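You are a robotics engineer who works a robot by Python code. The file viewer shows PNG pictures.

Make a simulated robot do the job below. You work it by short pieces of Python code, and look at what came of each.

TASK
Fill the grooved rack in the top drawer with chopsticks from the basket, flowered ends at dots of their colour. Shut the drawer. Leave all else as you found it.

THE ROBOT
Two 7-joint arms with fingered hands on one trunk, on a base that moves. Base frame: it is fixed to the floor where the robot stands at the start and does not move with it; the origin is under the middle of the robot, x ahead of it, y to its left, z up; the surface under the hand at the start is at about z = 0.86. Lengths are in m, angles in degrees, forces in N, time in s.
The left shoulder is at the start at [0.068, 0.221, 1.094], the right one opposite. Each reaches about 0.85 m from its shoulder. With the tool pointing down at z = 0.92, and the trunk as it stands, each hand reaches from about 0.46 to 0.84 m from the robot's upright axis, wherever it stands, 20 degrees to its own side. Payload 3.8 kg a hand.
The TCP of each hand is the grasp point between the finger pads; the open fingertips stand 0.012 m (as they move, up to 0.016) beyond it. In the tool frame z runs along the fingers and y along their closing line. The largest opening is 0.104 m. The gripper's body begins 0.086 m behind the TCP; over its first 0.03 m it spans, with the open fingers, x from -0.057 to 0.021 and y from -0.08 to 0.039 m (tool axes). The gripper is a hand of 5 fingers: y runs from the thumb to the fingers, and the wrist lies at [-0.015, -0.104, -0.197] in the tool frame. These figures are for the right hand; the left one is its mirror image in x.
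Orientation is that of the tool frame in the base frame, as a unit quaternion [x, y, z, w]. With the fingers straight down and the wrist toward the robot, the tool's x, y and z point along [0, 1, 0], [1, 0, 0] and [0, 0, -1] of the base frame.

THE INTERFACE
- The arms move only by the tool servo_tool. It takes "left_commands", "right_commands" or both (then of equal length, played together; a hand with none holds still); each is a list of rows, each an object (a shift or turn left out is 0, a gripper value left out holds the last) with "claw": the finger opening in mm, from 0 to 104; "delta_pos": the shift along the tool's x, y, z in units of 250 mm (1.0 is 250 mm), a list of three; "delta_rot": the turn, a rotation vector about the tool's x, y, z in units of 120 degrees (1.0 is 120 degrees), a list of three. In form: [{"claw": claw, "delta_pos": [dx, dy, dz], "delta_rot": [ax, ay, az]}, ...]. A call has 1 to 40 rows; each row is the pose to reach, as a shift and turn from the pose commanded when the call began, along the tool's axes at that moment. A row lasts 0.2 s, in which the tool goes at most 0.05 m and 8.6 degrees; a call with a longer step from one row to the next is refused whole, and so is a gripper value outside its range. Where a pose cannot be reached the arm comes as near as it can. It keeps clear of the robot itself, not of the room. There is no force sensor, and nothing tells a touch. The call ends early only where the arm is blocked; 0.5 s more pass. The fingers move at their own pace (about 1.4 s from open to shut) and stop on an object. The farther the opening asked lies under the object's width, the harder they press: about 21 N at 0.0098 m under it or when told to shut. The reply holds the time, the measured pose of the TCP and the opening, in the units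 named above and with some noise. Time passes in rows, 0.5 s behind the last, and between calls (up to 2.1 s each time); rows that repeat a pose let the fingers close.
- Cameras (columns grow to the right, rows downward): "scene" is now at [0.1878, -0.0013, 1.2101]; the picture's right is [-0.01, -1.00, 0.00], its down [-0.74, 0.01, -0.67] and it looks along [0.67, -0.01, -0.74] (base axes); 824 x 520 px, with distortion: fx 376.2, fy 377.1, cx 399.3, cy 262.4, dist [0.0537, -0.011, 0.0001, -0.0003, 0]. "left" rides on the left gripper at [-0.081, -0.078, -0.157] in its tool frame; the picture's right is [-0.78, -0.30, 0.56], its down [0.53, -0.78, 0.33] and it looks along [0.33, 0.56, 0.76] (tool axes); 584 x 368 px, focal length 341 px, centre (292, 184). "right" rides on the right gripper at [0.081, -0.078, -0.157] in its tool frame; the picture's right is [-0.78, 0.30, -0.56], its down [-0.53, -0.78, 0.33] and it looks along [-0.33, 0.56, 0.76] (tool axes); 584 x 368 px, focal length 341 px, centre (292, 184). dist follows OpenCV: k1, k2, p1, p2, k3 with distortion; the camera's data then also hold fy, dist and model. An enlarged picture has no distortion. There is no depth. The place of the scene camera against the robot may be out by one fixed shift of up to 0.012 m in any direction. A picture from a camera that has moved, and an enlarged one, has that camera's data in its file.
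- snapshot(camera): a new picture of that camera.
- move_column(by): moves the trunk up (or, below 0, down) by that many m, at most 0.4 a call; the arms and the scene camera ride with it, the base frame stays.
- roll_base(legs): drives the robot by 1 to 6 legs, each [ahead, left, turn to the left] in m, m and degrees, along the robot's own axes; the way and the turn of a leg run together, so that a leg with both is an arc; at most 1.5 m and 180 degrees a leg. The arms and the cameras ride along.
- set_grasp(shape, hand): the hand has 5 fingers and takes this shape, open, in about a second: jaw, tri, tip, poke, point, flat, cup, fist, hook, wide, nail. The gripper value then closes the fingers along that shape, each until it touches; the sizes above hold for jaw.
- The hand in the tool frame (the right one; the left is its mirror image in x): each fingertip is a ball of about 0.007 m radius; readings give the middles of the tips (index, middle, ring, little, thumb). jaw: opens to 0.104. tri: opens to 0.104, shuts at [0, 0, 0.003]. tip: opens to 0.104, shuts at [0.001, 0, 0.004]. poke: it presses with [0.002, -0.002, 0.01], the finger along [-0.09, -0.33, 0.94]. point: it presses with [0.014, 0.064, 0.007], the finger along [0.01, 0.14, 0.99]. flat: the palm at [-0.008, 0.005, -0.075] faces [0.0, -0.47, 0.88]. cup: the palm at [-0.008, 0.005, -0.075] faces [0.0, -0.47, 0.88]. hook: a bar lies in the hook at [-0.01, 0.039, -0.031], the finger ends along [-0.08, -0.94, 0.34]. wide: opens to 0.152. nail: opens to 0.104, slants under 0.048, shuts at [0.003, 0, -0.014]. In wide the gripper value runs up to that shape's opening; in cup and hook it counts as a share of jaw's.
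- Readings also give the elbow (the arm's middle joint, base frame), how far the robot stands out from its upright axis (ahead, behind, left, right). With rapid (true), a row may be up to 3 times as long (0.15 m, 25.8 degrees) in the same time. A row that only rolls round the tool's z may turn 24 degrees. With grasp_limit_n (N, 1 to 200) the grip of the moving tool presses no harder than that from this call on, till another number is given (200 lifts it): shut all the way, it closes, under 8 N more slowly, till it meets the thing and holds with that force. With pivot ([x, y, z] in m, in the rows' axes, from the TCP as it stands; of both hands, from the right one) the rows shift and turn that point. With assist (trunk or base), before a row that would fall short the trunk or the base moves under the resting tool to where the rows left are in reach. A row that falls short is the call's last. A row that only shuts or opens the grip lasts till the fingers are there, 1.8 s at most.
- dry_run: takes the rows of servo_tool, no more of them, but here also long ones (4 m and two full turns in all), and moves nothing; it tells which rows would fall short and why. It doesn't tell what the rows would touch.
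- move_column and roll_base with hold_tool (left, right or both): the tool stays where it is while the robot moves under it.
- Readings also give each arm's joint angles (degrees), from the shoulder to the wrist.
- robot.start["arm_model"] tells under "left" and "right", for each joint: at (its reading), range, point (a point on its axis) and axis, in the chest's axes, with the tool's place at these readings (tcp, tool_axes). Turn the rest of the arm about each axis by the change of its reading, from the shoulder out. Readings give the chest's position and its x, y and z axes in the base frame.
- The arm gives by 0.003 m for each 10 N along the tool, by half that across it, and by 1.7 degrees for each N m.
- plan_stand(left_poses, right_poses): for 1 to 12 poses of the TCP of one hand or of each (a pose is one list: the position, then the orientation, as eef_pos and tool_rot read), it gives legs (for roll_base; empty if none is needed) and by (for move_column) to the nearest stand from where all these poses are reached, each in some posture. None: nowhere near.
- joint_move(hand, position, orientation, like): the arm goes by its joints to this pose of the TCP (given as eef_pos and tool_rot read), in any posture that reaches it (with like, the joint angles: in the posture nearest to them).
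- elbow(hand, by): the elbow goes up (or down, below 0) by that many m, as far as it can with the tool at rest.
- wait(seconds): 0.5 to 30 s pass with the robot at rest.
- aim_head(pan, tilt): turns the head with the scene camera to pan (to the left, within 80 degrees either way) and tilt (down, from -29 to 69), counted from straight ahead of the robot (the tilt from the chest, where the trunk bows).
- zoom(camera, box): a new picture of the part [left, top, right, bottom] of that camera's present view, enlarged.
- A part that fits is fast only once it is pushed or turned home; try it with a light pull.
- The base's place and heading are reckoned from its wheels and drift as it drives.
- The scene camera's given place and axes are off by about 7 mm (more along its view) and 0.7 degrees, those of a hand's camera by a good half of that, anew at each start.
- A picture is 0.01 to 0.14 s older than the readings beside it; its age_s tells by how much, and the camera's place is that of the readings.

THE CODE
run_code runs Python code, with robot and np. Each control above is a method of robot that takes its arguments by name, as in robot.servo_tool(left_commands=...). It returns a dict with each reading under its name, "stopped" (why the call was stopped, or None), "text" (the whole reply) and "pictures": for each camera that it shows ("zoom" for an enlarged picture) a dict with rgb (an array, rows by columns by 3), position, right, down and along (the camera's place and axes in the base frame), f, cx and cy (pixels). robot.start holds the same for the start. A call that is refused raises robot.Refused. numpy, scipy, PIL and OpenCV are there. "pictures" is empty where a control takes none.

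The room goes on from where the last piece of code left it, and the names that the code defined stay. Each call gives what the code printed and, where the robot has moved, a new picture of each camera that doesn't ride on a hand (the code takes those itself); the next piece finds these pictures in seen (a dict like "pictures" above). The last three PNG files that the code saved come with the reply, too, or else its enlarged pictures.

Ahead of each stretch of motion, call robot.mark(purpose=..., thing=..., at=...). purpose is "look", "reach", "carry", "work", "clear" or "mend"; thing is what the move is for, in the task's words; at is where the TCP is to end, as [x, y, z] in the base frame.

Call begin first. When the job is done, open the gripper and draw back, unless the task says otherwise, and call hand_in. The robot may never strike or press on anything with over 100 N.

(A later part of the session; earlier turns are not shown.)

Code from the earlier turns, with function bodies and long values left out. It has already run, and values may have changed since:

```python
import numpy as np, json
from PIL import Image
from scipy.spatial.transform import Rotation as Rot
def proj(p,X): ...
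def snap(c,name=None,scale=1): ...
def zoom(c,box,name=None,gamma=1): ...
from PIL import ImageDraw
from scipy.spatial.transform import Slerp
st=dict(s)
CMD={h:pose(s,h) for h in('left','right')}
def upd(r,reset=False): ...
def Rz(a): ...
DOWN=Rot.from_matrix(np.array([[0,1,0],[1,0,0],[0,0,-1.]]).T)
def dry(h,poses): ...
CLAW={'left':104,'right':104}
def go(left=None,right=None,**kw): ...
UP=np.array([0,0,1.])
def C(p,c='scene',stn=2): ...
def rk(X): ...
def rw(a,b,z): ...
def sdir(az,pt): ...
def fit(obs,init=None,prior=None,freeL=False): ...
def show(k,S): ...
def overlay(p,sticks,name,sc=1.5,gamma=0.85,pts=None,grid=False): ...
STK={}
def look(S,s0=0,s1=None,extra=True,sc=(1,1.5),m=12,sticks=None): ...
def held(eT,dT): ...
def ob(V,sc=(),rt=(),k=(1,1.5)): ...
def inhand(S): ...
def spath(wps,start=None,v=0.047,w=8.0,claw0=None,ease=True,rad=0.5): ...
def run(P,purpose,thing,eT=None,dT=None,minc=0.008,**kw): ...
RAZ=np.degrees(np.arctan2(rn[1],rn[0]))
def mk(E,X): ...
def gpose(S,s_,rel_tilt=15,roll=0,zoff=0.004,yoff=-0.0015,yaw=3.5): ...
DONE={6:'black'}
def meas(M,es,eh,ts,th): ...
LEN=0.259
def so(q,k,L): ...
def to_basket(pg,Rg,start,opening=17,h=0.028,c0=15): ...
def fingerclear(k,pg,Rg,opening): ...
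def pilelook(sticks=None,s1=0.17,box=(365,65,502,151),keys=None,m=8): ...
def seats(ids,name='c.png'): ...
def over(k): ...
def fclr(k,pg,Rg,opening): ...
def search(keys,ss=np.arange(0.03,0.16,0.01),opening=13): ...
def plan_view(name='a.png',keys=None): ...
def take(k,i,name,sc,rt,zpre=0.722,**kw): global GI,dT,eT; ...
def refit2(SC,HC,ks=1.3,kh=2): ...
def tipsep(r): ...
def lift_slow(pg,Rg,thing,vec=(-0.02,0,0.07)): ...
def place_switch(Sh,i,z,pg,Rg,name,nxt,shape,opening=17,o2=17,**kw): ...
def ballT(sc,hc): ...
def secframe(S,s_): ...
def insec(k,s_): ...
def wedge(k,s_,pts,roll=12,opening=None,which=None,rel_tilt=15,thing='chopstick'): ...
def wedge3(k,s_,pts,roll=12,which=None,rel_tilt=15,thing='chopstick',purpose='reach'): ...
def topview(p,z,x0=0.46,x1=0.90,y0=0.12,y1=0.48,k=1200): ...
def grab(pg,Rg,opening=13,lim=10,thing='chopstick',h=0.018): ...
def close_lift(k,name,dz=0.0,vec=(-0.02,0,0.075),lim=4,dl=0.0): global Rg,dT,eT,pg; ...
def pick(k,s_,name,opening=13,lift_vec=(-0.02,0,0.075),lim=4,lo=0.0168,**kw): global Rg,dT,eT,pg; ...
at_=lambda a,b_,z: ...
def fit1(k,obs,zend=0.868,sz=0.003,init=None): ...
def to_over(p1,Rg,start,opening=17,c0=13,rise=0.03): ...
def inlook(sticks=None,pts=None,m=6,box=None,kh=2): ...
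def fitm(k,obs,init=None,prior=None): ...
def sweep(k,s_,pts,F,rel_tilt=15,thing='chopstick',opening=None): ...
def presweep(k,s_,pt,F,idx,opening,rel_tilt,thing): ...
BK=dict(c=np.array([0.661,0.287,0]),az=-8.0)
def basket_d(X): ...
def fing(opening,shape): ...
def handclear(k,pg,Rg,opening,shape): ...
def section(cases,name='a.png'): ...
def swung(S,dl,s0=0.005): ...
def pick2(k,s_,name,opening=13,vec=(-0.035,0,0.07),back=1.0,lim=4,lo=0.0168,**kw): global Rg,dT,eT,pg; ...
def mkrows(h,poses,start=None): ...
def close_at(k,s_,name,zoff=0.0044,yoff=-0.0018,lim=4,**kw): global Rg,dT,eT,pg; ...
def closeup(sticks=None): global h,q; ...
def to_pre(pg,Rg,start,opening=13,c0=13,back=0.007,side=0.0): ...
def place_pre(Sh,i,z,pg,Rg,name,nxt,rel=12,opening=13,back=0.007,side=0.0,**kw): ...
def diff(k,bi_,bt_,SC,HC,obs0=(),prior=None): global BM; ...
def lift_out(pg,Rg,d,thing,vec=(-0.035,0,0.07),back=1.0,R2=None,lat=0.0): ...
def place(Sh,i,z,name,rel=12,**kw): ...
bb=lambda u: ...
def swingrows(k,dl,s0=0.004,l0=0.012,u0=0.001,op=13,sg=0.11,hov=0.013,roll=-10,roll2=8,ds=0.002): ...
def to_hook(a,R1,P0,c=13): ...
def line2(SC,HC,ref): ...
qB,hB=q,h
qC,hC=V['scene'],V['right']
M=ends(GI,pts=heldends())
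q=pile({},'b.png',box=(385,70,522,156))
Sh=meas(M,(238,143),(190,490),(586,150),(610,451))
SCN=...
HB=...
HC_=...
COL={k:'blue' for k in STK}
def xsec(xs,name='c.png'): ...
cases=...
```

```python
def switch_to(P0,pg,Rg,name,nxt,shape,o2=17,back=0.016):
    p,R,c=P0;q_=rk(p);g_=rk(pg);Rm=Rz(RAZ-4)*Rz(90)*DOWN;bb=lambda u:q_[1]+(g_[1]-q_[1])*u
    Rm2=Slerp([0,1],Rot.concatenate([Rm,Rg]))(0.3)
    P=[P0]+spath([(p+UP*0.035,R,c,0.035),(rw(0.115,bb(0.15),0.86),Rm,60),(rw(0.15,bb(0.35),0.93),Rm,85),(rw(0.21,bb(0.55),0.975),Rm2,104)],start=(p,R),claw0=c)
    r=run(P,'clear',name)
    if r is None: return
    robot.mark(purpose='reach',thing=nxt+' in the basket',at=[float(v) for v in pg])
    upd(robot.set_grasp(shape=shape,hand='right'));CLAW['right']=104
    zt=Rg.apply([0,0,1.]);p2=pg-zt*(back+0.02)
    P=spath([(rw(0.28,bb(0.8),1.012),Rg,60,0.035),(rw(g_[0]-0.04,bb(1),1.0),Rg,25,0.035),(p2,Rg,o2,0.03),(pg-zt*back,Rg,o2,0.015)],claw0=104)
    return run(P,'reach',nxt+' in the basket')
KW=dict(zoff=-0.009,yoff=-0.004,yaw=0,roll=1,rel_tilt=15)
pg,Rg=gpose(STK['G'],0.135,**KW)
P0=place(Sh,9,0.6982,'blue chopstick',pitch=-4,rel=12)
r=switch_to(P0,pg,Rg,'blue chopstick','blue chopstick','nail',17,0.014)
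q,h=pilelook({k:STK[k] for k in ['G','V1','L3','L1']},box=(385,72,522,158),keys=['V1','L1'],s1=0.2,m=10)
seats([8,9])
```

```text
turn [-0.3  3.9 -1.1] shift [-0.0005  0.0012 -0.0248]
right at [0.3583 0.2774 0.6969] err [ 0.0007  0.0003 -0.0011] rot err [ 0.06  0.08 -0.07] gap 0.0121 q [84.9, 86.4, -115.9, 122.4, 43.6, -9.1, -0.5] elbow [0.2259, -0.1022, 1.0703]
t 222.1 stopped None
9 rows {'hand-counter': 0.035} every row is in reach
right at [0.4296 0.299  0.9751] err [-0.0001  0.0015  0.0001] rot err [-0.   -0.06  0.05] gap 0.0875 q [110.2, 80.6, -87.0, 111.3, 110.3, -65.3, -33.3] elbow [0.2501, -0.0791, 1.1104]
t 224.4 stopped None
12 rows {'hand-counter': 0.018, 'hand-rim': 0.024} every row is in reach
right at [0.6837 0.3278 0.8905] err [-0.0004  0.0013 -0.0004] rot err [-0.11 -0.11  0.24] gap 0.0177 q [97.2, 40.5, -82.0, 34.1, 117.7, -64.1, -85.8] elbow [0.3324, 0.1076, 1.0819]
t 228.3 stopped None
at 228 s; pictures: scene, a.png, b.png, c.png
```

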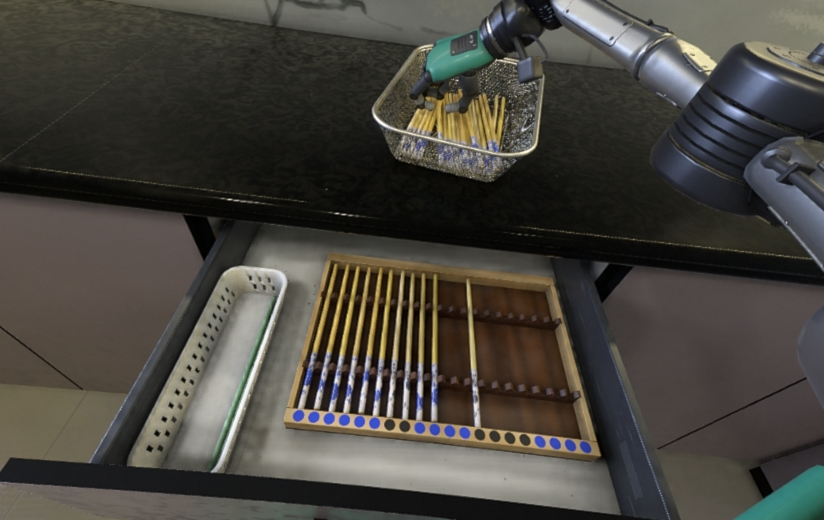

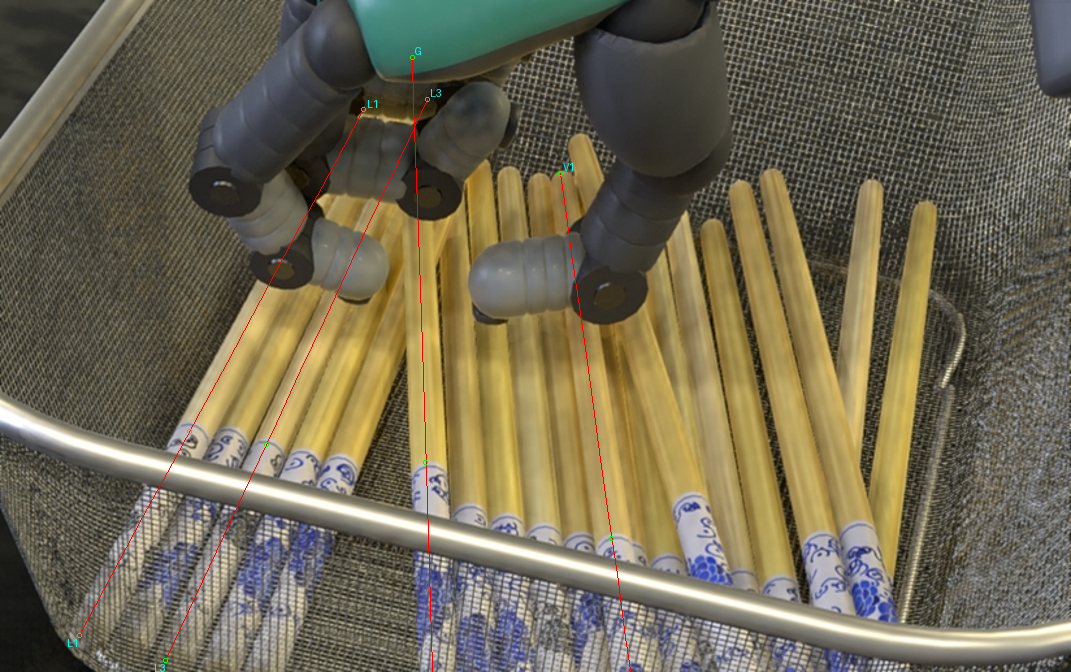

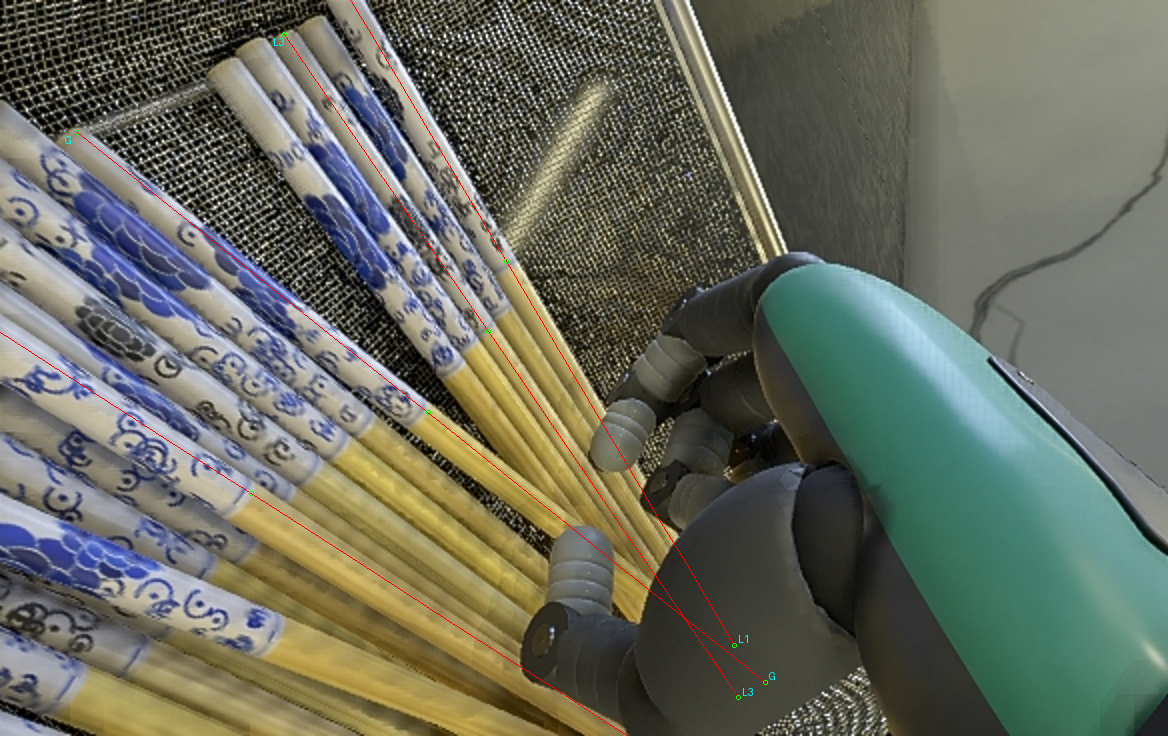

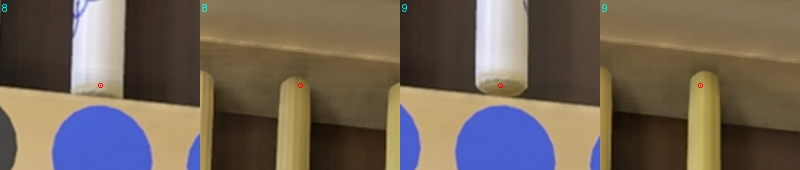

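```python
DONE[9]='blue'
obs0=so(q,1.3,[('s',429,472),('o',423,290)])+so(h,2,[('e',72,138),('s',422,414)])
p,R=CMD['right'];ps=C(snap('scene'));u_,v_=proj(ps,p+UP*0.012)[0]
q=C(zoom('scene',[u_-34,v_-22,u_+35,v_+22]));overlay(q,{k:STK[k] for k in ['G','V1','L3']},'a.png',1.3)
ph=C(snap('right'),'right');u_,v_=proj(ph,p+UP*0.008)[0]
h=C(zoom('right',[u_-80,v_-50,u_+70,v_+50]),'right');overlay(h,{k:STK[k] for k in ['G','V1','L3']},'b.png',2)
print(st['right_fingertips'])
```

```text
[[0.0037, 0.0157, -0.0142], [-0.0083, -0.0038, -0.0471], [-0.0251, -0.0068, -0.0552], [-0.0362, -0.0077, -0.0608], [0.0038, -0.0169, -0.0148]]
at 228 s; pictures: a.png, b.png
```

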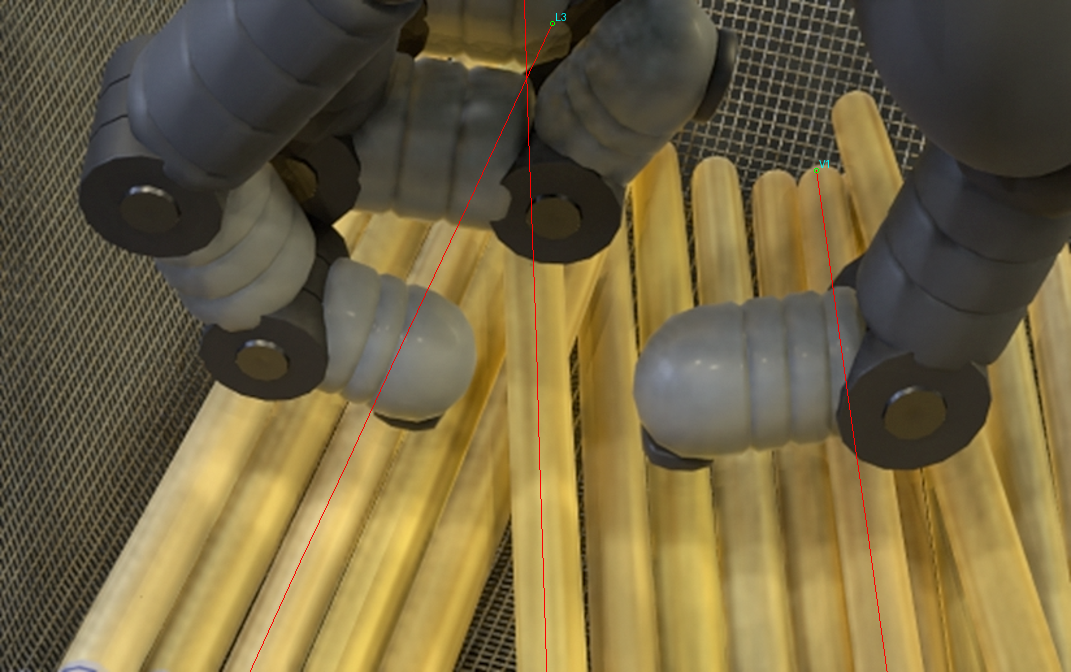

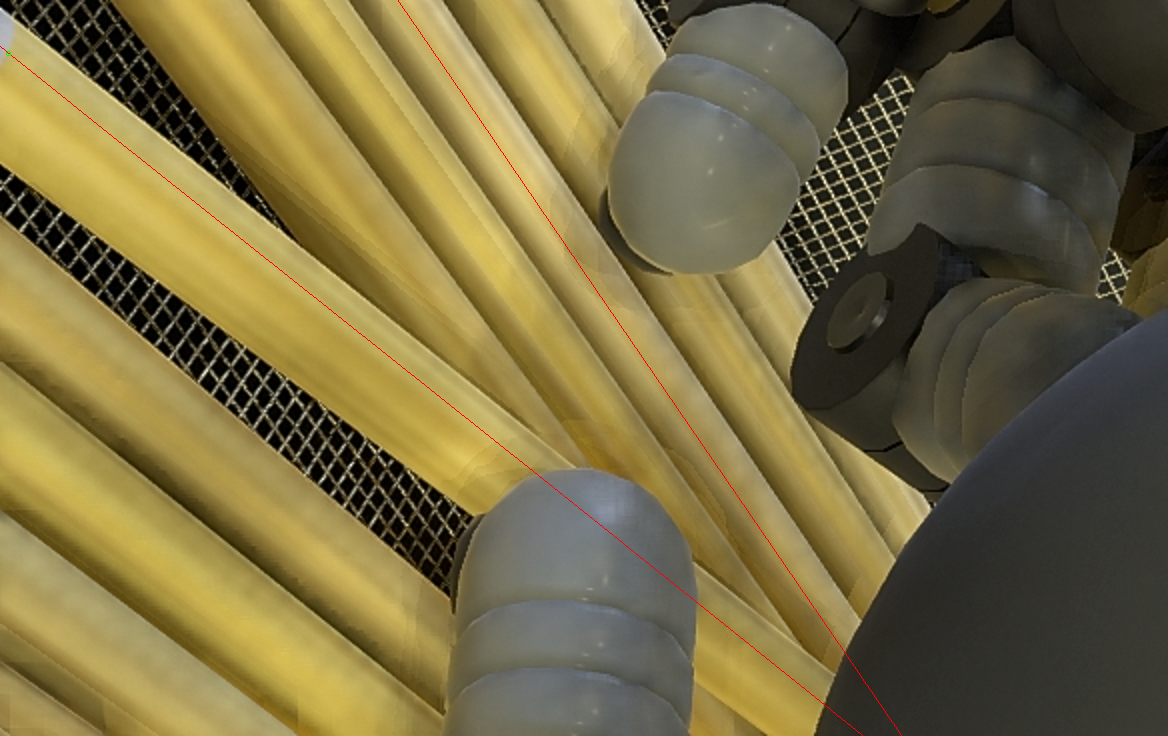

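```python
diff('G',((410,351),(704,180)),((703,386),(577,582)),[(549,600),(540,380)],[(100,165),(450,436),(760,675)],obs0)
X0,l,u=secframe(STK['G'],0.135)
for k,SC,HC in(('L3',[(262,660),(365,440)],[(396,0),(671,400)]),('L4',[(335,660),(445,425)],[(300,0),(605,400)]),('U',[(625,660),(612,420)],[(0,285),(420,632)])):
    S=line2(SC,HC,STK[k]);t=((X0-S['e'])@STK['G']['d'])/(S['d']@STK['G']['d']);X=S['e']+S['d']*t
    print(k,round(S['az'],1),round(S['pt'],1),round((X-X0)@l*1000,1),round((X-X0)@u*1000,1))
print(insec('G',0.135))
```

```text
[0.6794 0.34   0.903 ] [0.0005, 0.0005] tool [-0.0006  0.0141 -0.0124]
[0.682  0.3076 0.9031] [0.0007, 0.0007] tool [-0.0003 -0.0184 -0.0132]
G end [0.5518 0.3088 0.8752] az 5.6 pitch 3.8 L 0.2590 cost 1.2 tip [0.809  0.334  0.8925]
in tool: dir [-0.9653  0.001   0.2611] yaw 0.1 tilt 15.1 grip at 0.1342 nearest [ 0.0017 -0.0049  0.0064]
mid [-0.0005 -0.0022 -0.0128] stick-mid [ 0.005  -0.0027  0.0184] 0.1313
L3 -7.9 1.9 23.9 -3.5
L4 -9.7 6.9 15.5 -1.9
U 4.6 -0.8 -10.1 -8.0
{'U': (np.float64(-9.6), np.float64(-7.4)), 'W': (np.float64(-17.4), np.float64(-6.8)), 'L1': (np.float64(39.8), np.float64(-0.0)), 'L2': (np.float64(33.4), np.float64(-4.0)), 'L3': (np.float64(24.9), np.float64(-4.5)), 'L4': (np.float64(16.9), np.float64(-4.7)), 'X': (np.float64(-25.0), np.float64(-6.9)), 'L5': (np.float64(8.7), np.float64(-5.6)), 'V1': (np.float64(-37.4), np.float64(-0.9)), 'H': (np.float64(-32.2), np.float64(-6.0))}
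at 228 s; pictures: none, as the robot has not moved
```

```python
HOLD=0.0
S=STK['G'];s_=0.142;X0,l,u=secframe(S,s_);_,Rg=gpose(S,s_,yaw=0,roll=1,rel_tilt=16)
at=lambda o,hh:X0+l*o/1000+u*hh/1000-Rg.apply(BM)
P=[(at(3.5,13),Rg,17),(at(4.5,9),Rg,17),(at(7,6.3),Rg,17),(at(10,4.8),Rg,10),(at(10,4.6),Rg,0)]
pg=P[-1][0];t=dry('right',P).split('\n')[0];print(t)
if t.startswith('every'):
    robot.mark(purpose='reach',thing='blue chopstick',at=[float(v) for v in pg])
    r=go(right=P,grasp_limit_n=5);print(tipsep(r),r['right_fingertips'][0],r['right_fingertips'][4])
    p,R=CMD['right'];ps=C(snap('scene'));u_,v_=proj(ps,p+UP*0.012)[0]
    q=C(zoom('scene',[u_-34,v_-22,u_+35,v_+22]));overlay(q,{},'a.png',1.3)
    ph=C(snap('right'),'right');u_,v_=proj(ph,p+UP*0.008)[0]
    h=C(zoom('right',[u_-80,v_-50,u_+70,v_+50]),'right');overlay(h,{},'b.png',2)
```

```text
every row is in reach
right at [0.6944 0.335  0.8775] err [-0.0008 -0.0003  0.0004] rot err [0.07 0.06 0.22] gap 0.0059 q [96.4, 33.4, -80.3, 22.0, 118.3, -65.1, -91.9] elbow [0.3334, 0.1451, 1.0764]
t 230.8 stopped None
0.0191389654892839 [0.0039, 0.0091, -0.0144] [0.002, -0.0099, -0.0157]
at 231 s; pictures: scene, a.png, b.png
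```

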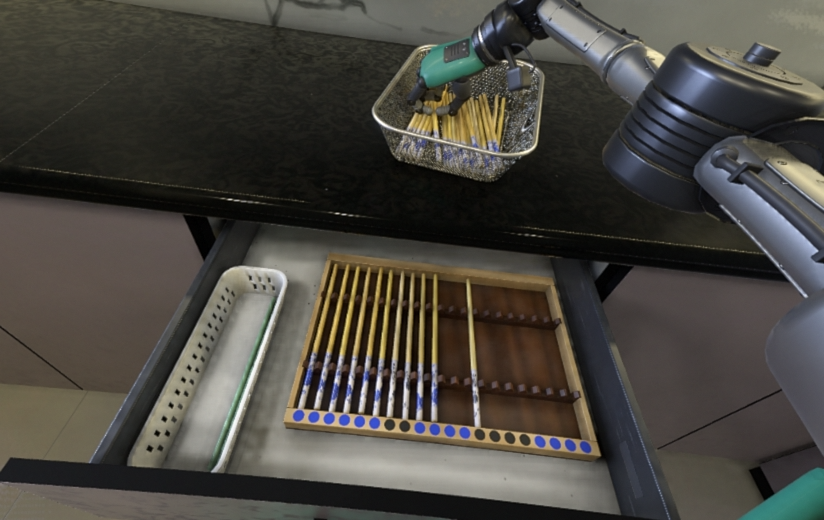

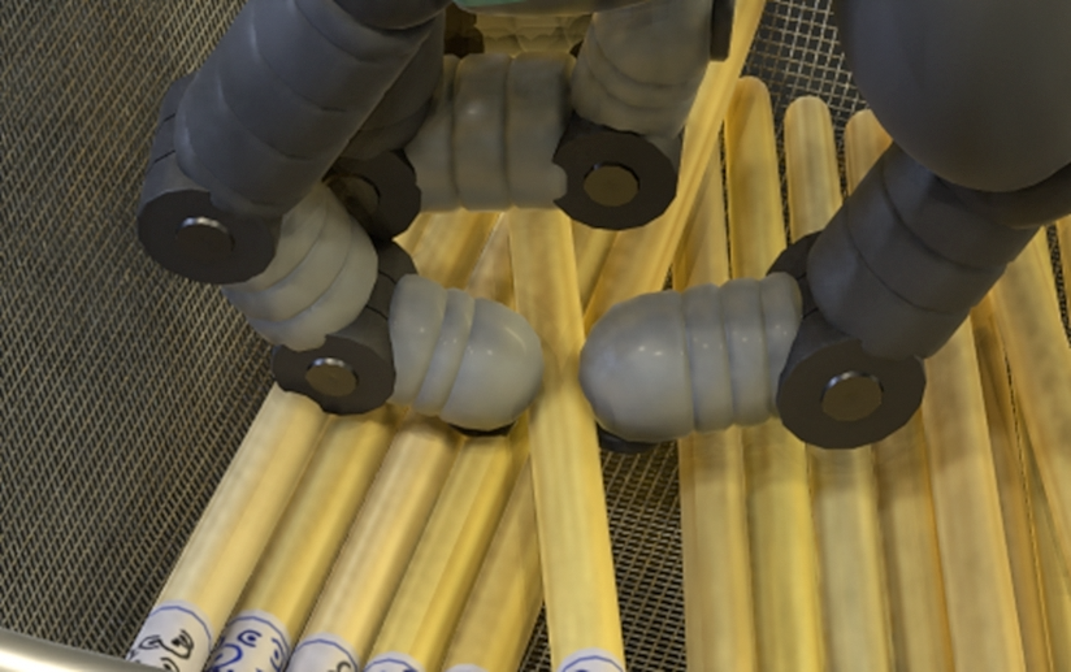

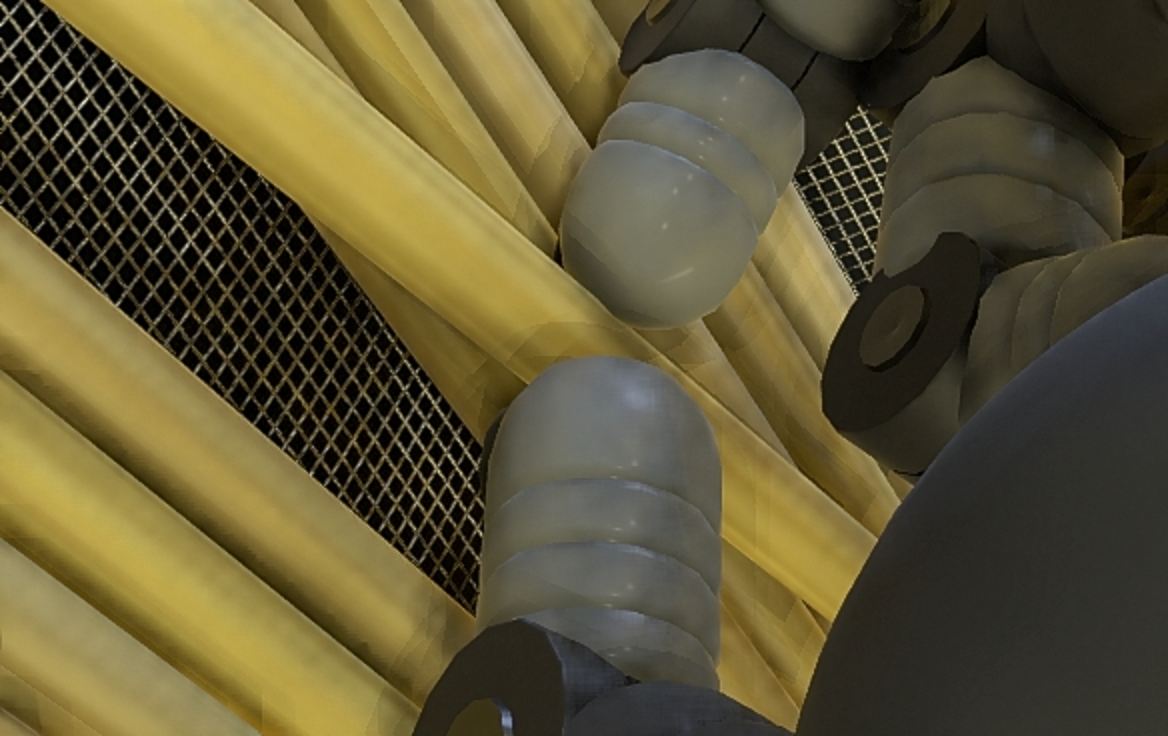

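```python
S=line2([(587,650),(568,450),(541,230)],[(140,10),(400,215),(800,540)],STK['G']);print(S['az'],S['pt']);eT,dT=inhand(S)
r=lift_slow(pg,Rg,'blue chopstick',(-0.03,-0.01,0.10));print('sep',round(tipsep(r),4));V=look(held(eT,dT))
```

```text
8.088893801101056 2.729452271839068
in tool: dir [-0.9547  0.0431  0.2944] yaw 2.6 tilt 17.1 grip at 0.1456 nearest [-0.0031 -0.0028 -0.0095]
right at [0.6655 0.324  0.9761] err [ 0.0003 -0.0013 -0.001 ] rot err [0.09 0.06 0.11] gap 0.0035 q [107.0, 47.3, -86.0, 47.2, 116.0, -67.0, -75.6] elbow [0.33, 0.0693, 1.1178]
t 232.9 stopped None
sep 0.0174
at 233 s; pictures: scene, a.png, b.png
```

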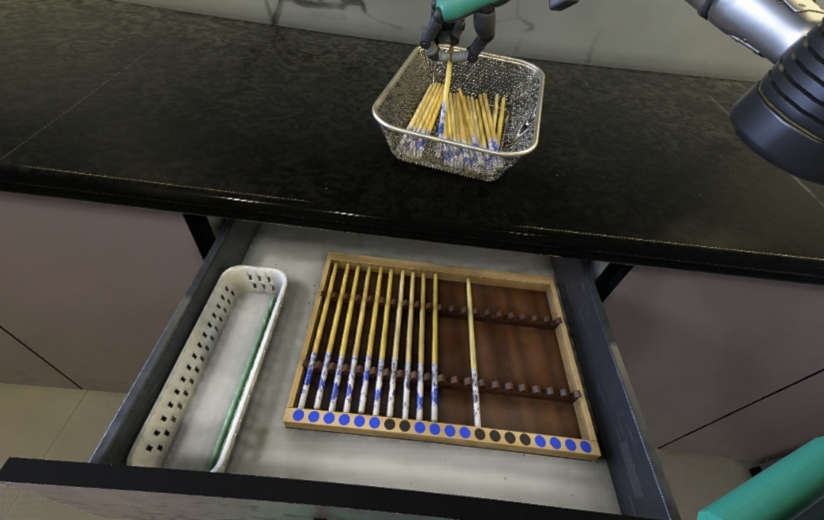

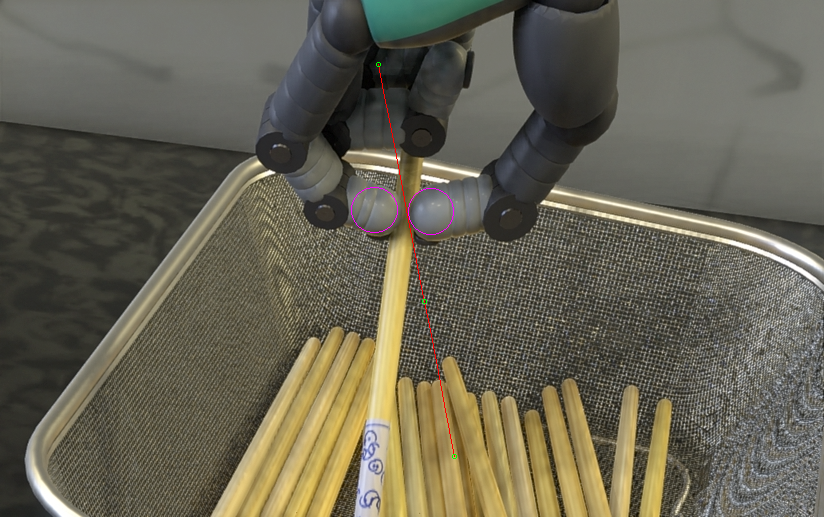

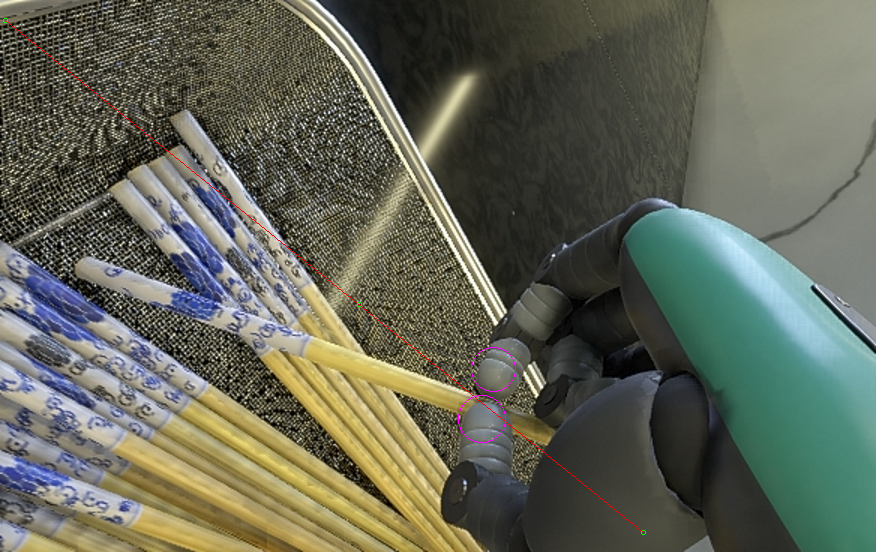

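```python
Sh=fit(ob(V,[('s',378,426),('o',400,240),('o',412,165),('o',369,510)],[('e',80,267),('s',305,345),('o',450,399),('o',535,430)]),held(eT,dT));show('G',Sh);eT,dT=inhand(Sh)
q=C(zoom('scene',(385,0,560,110)));overlay(q,{'G':Sh},'a.png',1.3);h=C(snap('right'),'right');overlay(h,{'G':Sh},'b.png',2)
print(st['right_fingertips'])
```

```text
G end [0.5674 0.3151 0.873 ] az 3.5 pitch 48.5 L 0.2590 cost 1.8 tip [0.7389 0.3257 1.0669]
in tool: dir [-0.8773 -0.0116 -0.4797] yaw -0.8 tilt -28.7 grip at 0.143 nearest [ 0.0022 -0.004  -0.004 ]
[[0.0042, 0.008, -0.0138], [-0.0077, -0.0033, -0.054], [-0.025, -0.0063, -0.0615], [-0.0368, -0.0071, -0.0677], [0.0034, -0.0093, -0.0151]]
at 233 s; pictures: a.png, b.png
```

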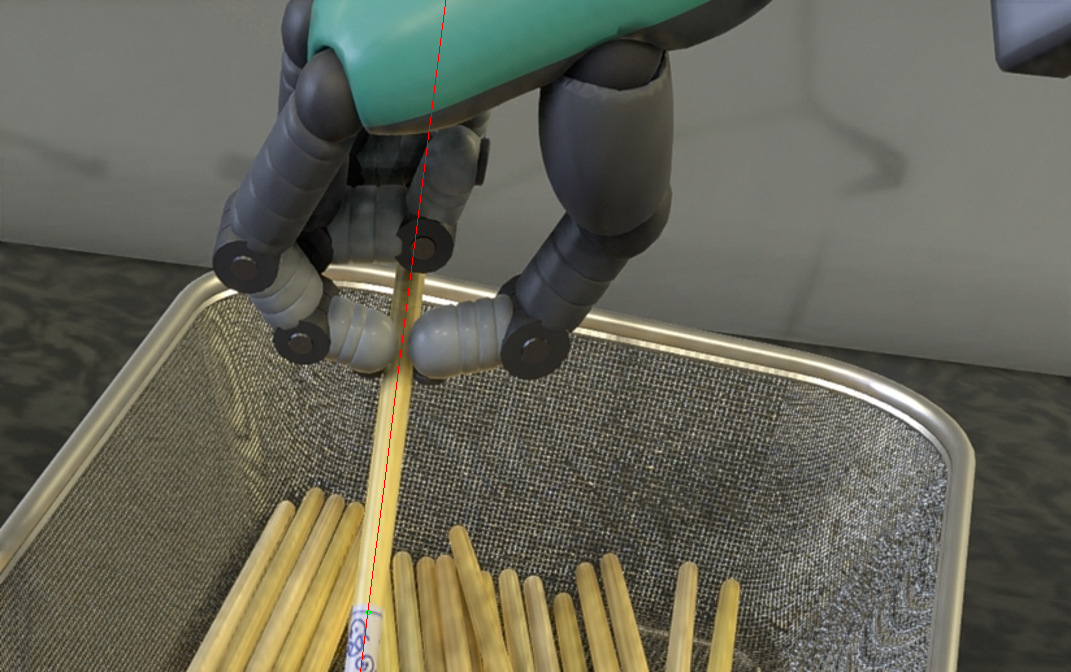

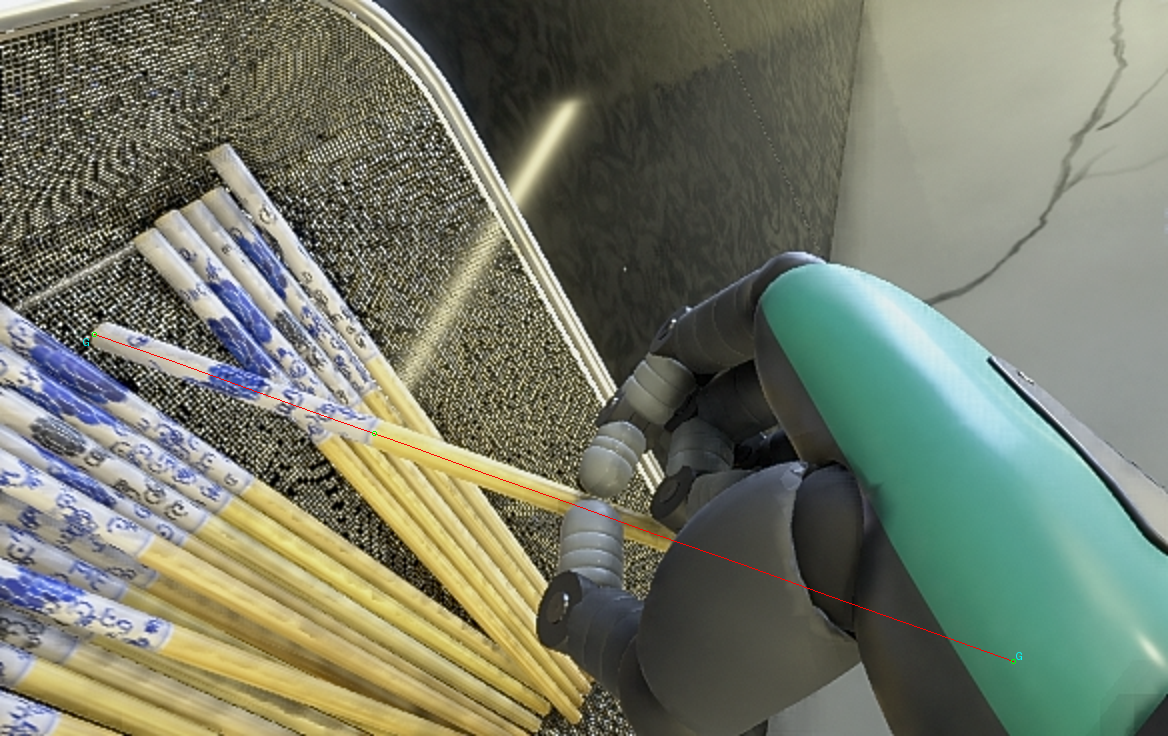

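```python
PV=np.array([0.002,-0.004,-0.005]);p,R=CMD['right'];pv0=p+R.apply(PV)
E1=np.array([0.599,0.316,0.870]);pt1=18.7;d1=sdir(0,pt1);G1=dict(e=E1,d=d1,L=LEN,az=0.,pt=pt1)
_,R1=gpose(G1,0.143,yaw=0,roll=0,rel_tilt=10)
W=[]
for t in(0.33,0.66,1):
    E=Sh['e']+(E1-Sh['e'])*min(1,t*1.3);d=sdir(Sh['az']*(1-t),Sh['pt']+(pt1-Sh['pt'])*t);Rt=Slerp([0,1],Rot.concatenate([R,R1]))(t)
    W.append((E+d*0.143-Rt.apply(PV),Rt,0,0.02))
P=spath(W,claw0=0);p1=P[-1][0]
X0,l,u=secframe(G1,0.113);p2=X0+u*0.007-R1.apply(BM)
P+=[(p1,R1,17),(p1+(p2-p1)*0.5+u*0.001,R1,17),(p2,R1,17)]
STK['G']=G1
print([handclear('G',p,R,17,'nail') for p,R,c in P[-5:]]);print(len(P),dry('right',P).split('\n')[0])
```

```text
[{'basket': '18(4)'}, {'basket': '15(4)'}, {'basket': '15(4)'}, {'basket': '17(4)'}, {'basket': '18(4)'}]
9 every row is in reach
at 233 s; pictures: scene
```

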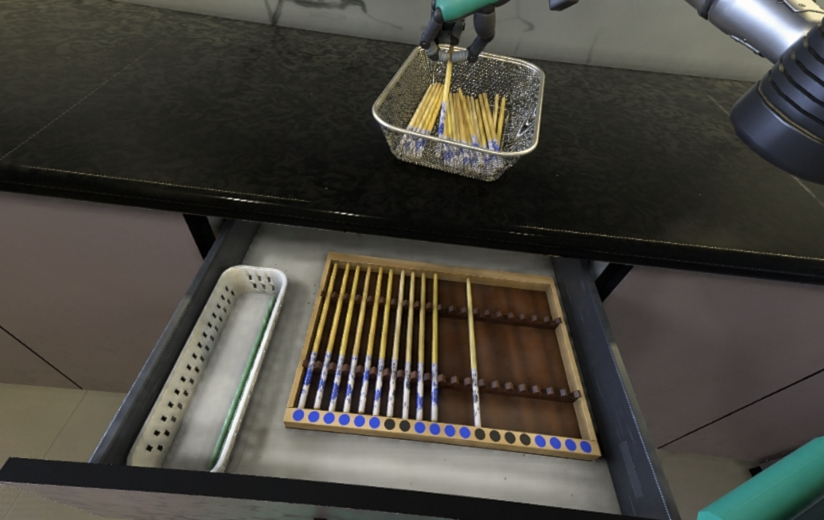

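```python
robot.mark(purpose='mend',thing='blue chopstick that pivoted in the pinch',at=[float(v) for v in p2])
r=go(right=P[:-3]);print(tipsep(r))
q=C(zoom('scene',(385,20,560,160)));overlay(q,{'G':G1},'a.png',1.3);h=C(snap('right'),'right');overlay(h,{'G':G1},'b.png',2)
```

```text
right at [0.7387 0.3218 0.9121] err [ 0.0001  0.0018 -0.0003] rot err [-0.06 -0.15  0.22] gap 0.0031 q [100.0, 30.0, -80.9, 14.2, 116.0, -59.0, -94.9] elbow [0.3342, 0.159, 1.0947]
t 234.6 stopped None
0.014580466384858888
at 235 s; pictures: scene, a.png, b.png
```

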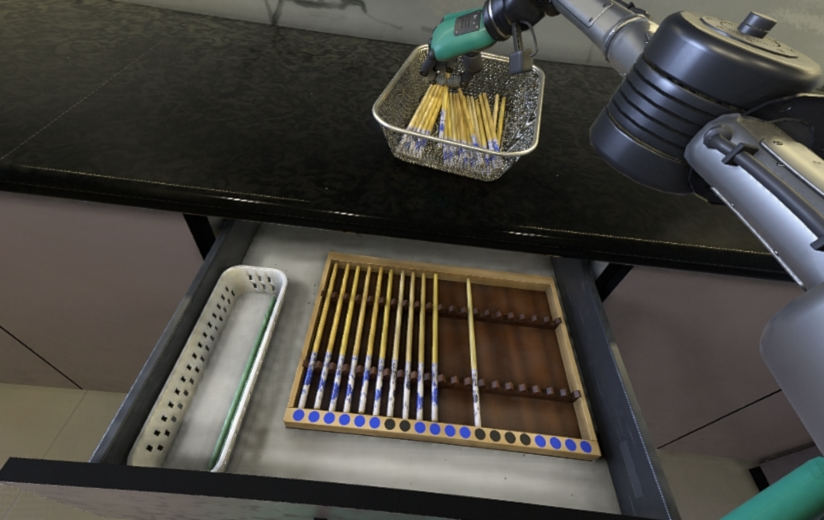

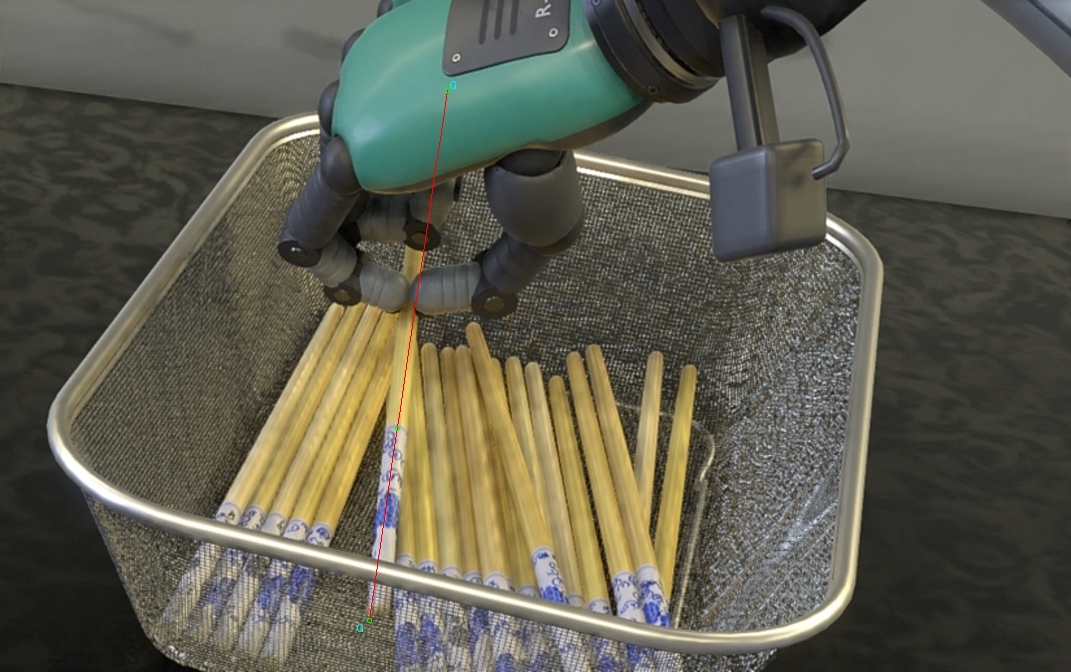

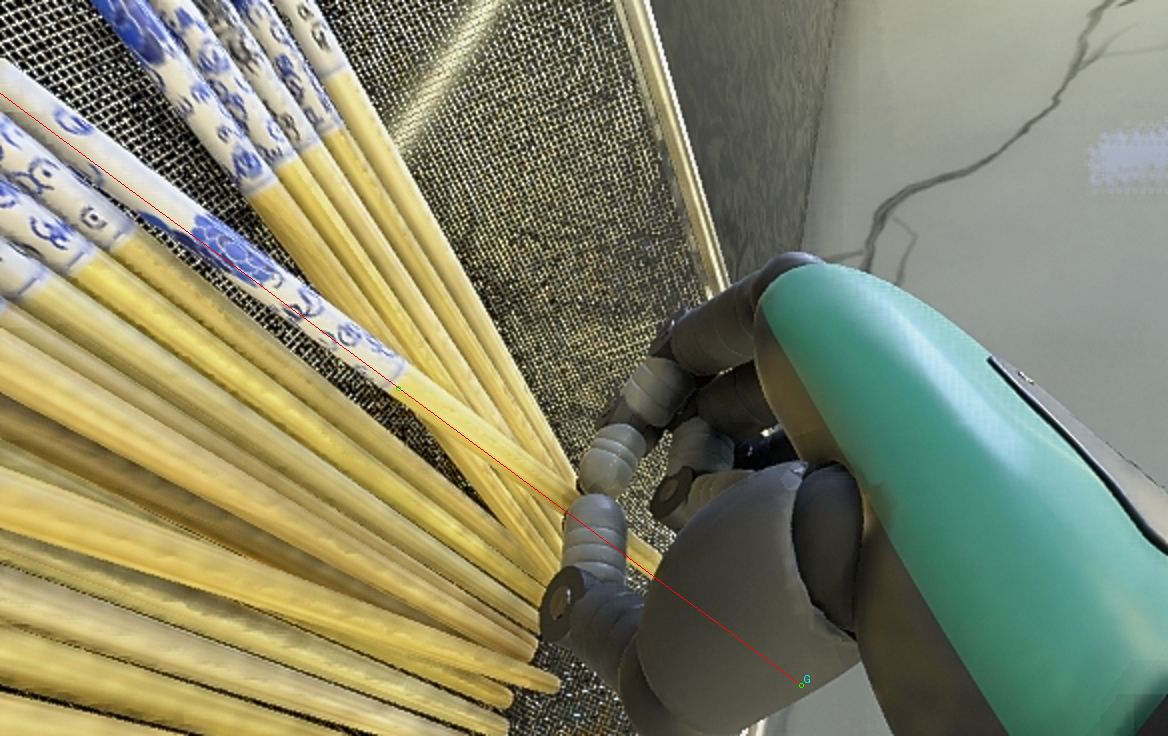

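```python
fitm('G',so(q,1.3,[('e',377,614),('s',396,431),('o',412,262)])+so(h,2,[('s',403,377),('o',20,88),('o',640,553)]))
S=STK['G'];inhand(S);T=S['e']+S['d']*LEN;print('tip in basket frame',Rz(8).apply(T-BK['c']))
if Rz(8).apply(T-BK['c'])[0]>0.168:
    p1,R1=CMD['right'];X0,l,u=secframe(S,0.113);p2=X0+u*0.008-R1.apply(BM)
    r=go(right=[(p1,R1,17),(p1+(p2-p1)*0.5+u*0.001,R1,17),(p2,R1,17)])
    q,h=pilelook({'G':S},box=(385,60,522,146),keys=['G'],s1=0.2,m=20)
```

```text
G end [0.593  0.3142 0.8764] az 1.8 pitch 15.8 L 0.2590 cost 1.6 tip [0.842  0.3222 0.9471]
in tool: dir [-0.9745  0.0307  0.2223] yaw 1.8 tilt 12.8 grip at 0.15 nearest [-0.0012 -0.0012 -0.005 ]
tip in basket frame [0.1743 0.06   0.9471]
right at [0.7053 0.3199 0.9034] err [ 0.0001  0.0001 -0.0001] rot err [-0.34 -0.12  0.39] gap 0.0164 q [100.9, 48.4, -90.1, 49.4, 114.1, -49.2, -77.5] elbow [0.3275, 0.0683, 1.0878]
t 236.6 stopped None
at 237 s; pictures: scene, a.png, b.png
```

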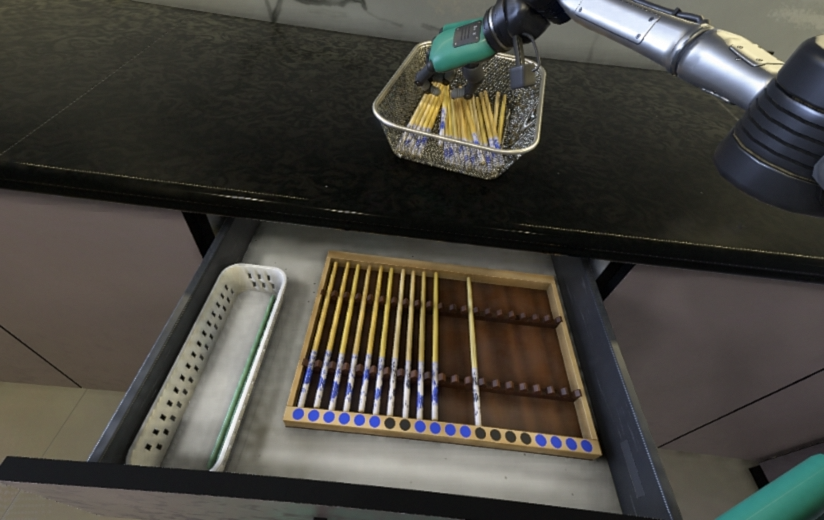

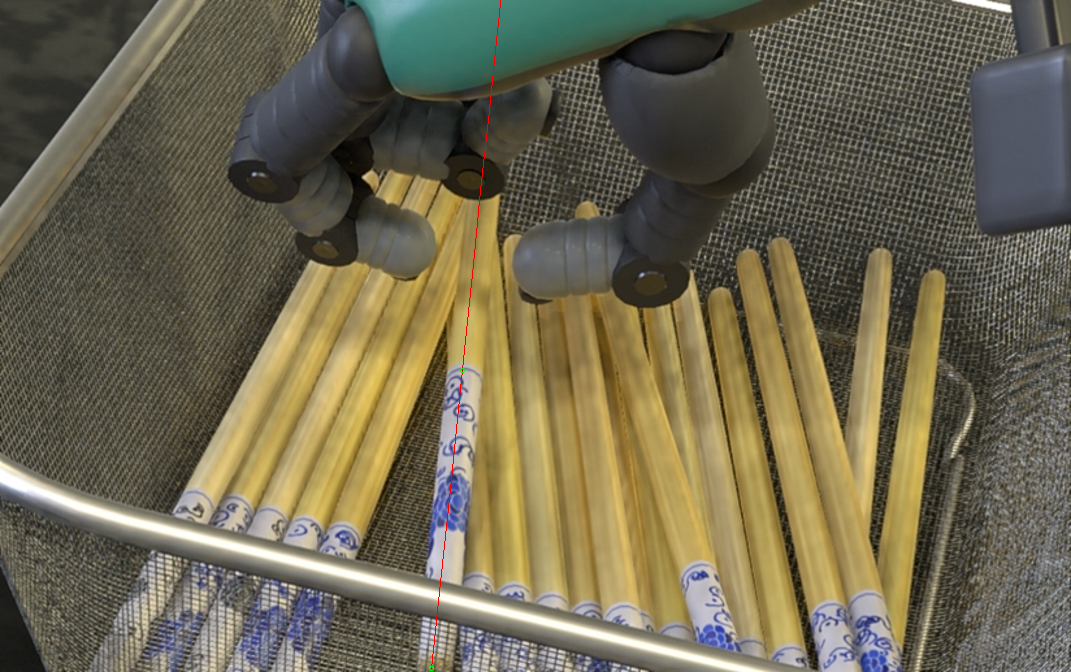

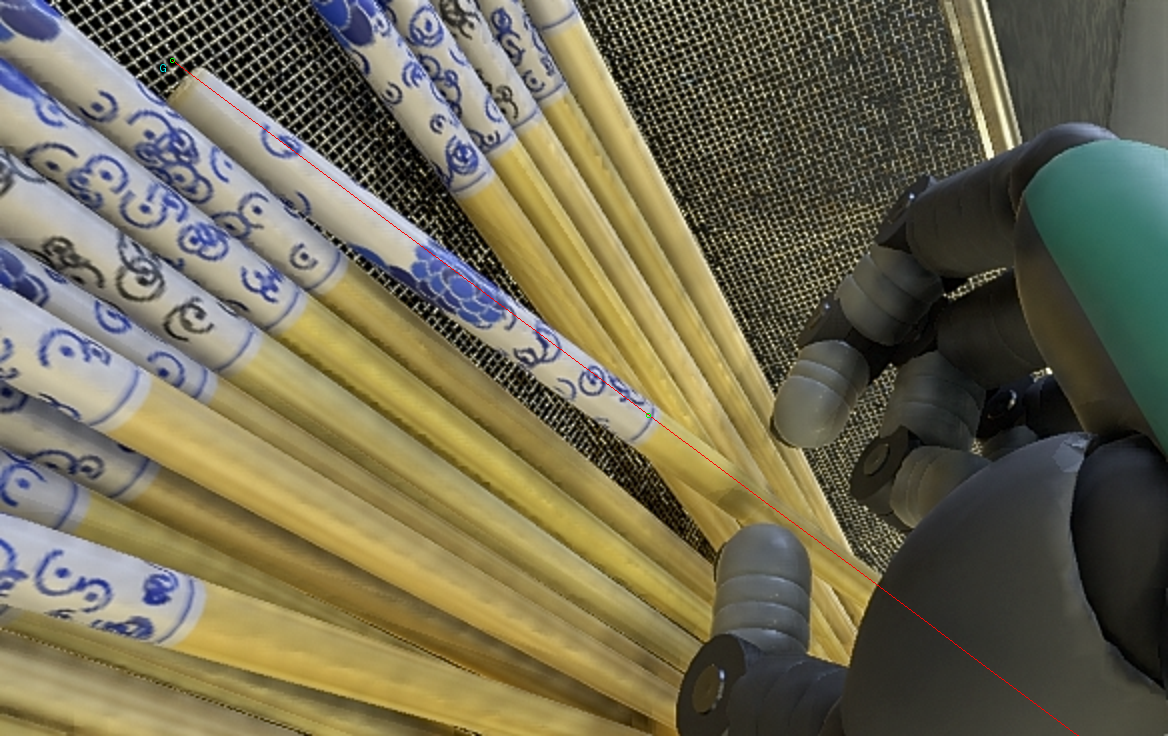

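```python
diff('G',((402,243),(813,409)),((547,262),(765,568)),[(478,215),(447,560)],[(860,592)],so(q,1.3,[('s',463,378)])+so(h,2,[('e',184,84),('s',647,428)]))
S=STK['G'];X0,l,u=secframe(S,0.114);_,Rg=gpose(S,0.114,yaw=0,roll=0,rel_tilt=12)
print(handclear('G',X0+u*0.0025-Rg.apply(BM),Rg,17,'nail'))
```

```text
[0.6981 0.3344 0.9148] [0.0004, 0.0004] tool [ 0.0008  0.0145 -0.0133]
[0.6979 0.3025 0.9157] [0.0005, 0.0005] tool [ 0.0005 -0.0173 -0.0142]
G end [0.5953 0.3132 0.8765] az 2.2 pitch 13.8 L 0.2590 cost 0.4 tip [0.8466 0.3226 0.9383]
in tool: dir [-0.9658  0.0364  0.2568] yaw 2.2 tilt 14.9 grip at 0.1133 nearest [-0.0001 -0.0025  0.    ]
mid [ 0.0006 -0.0014 -0.0137] stick-mid [ 0.0033 -0.0013  0.0127] 0.1092
{'basket': '15(4)'}
at 237 s; pictures: none, as the robot has not moved
```

```python
q=C(zoom('scene',(385,80,522,166)));overlay(q,{'G':STK['G']},'a.png',1.3,gamma=0.7)
q2=C(zoom('scene',(410,110,479,154)));overlay(q2,{},'c.png',1.3,gamma=0.7)
h=C(snap('right'),'right');overlay(h,{'G':STK['G']},'b.png',2)
```

```text
at 237 s; pictures: a.png, c.png, b.png
```

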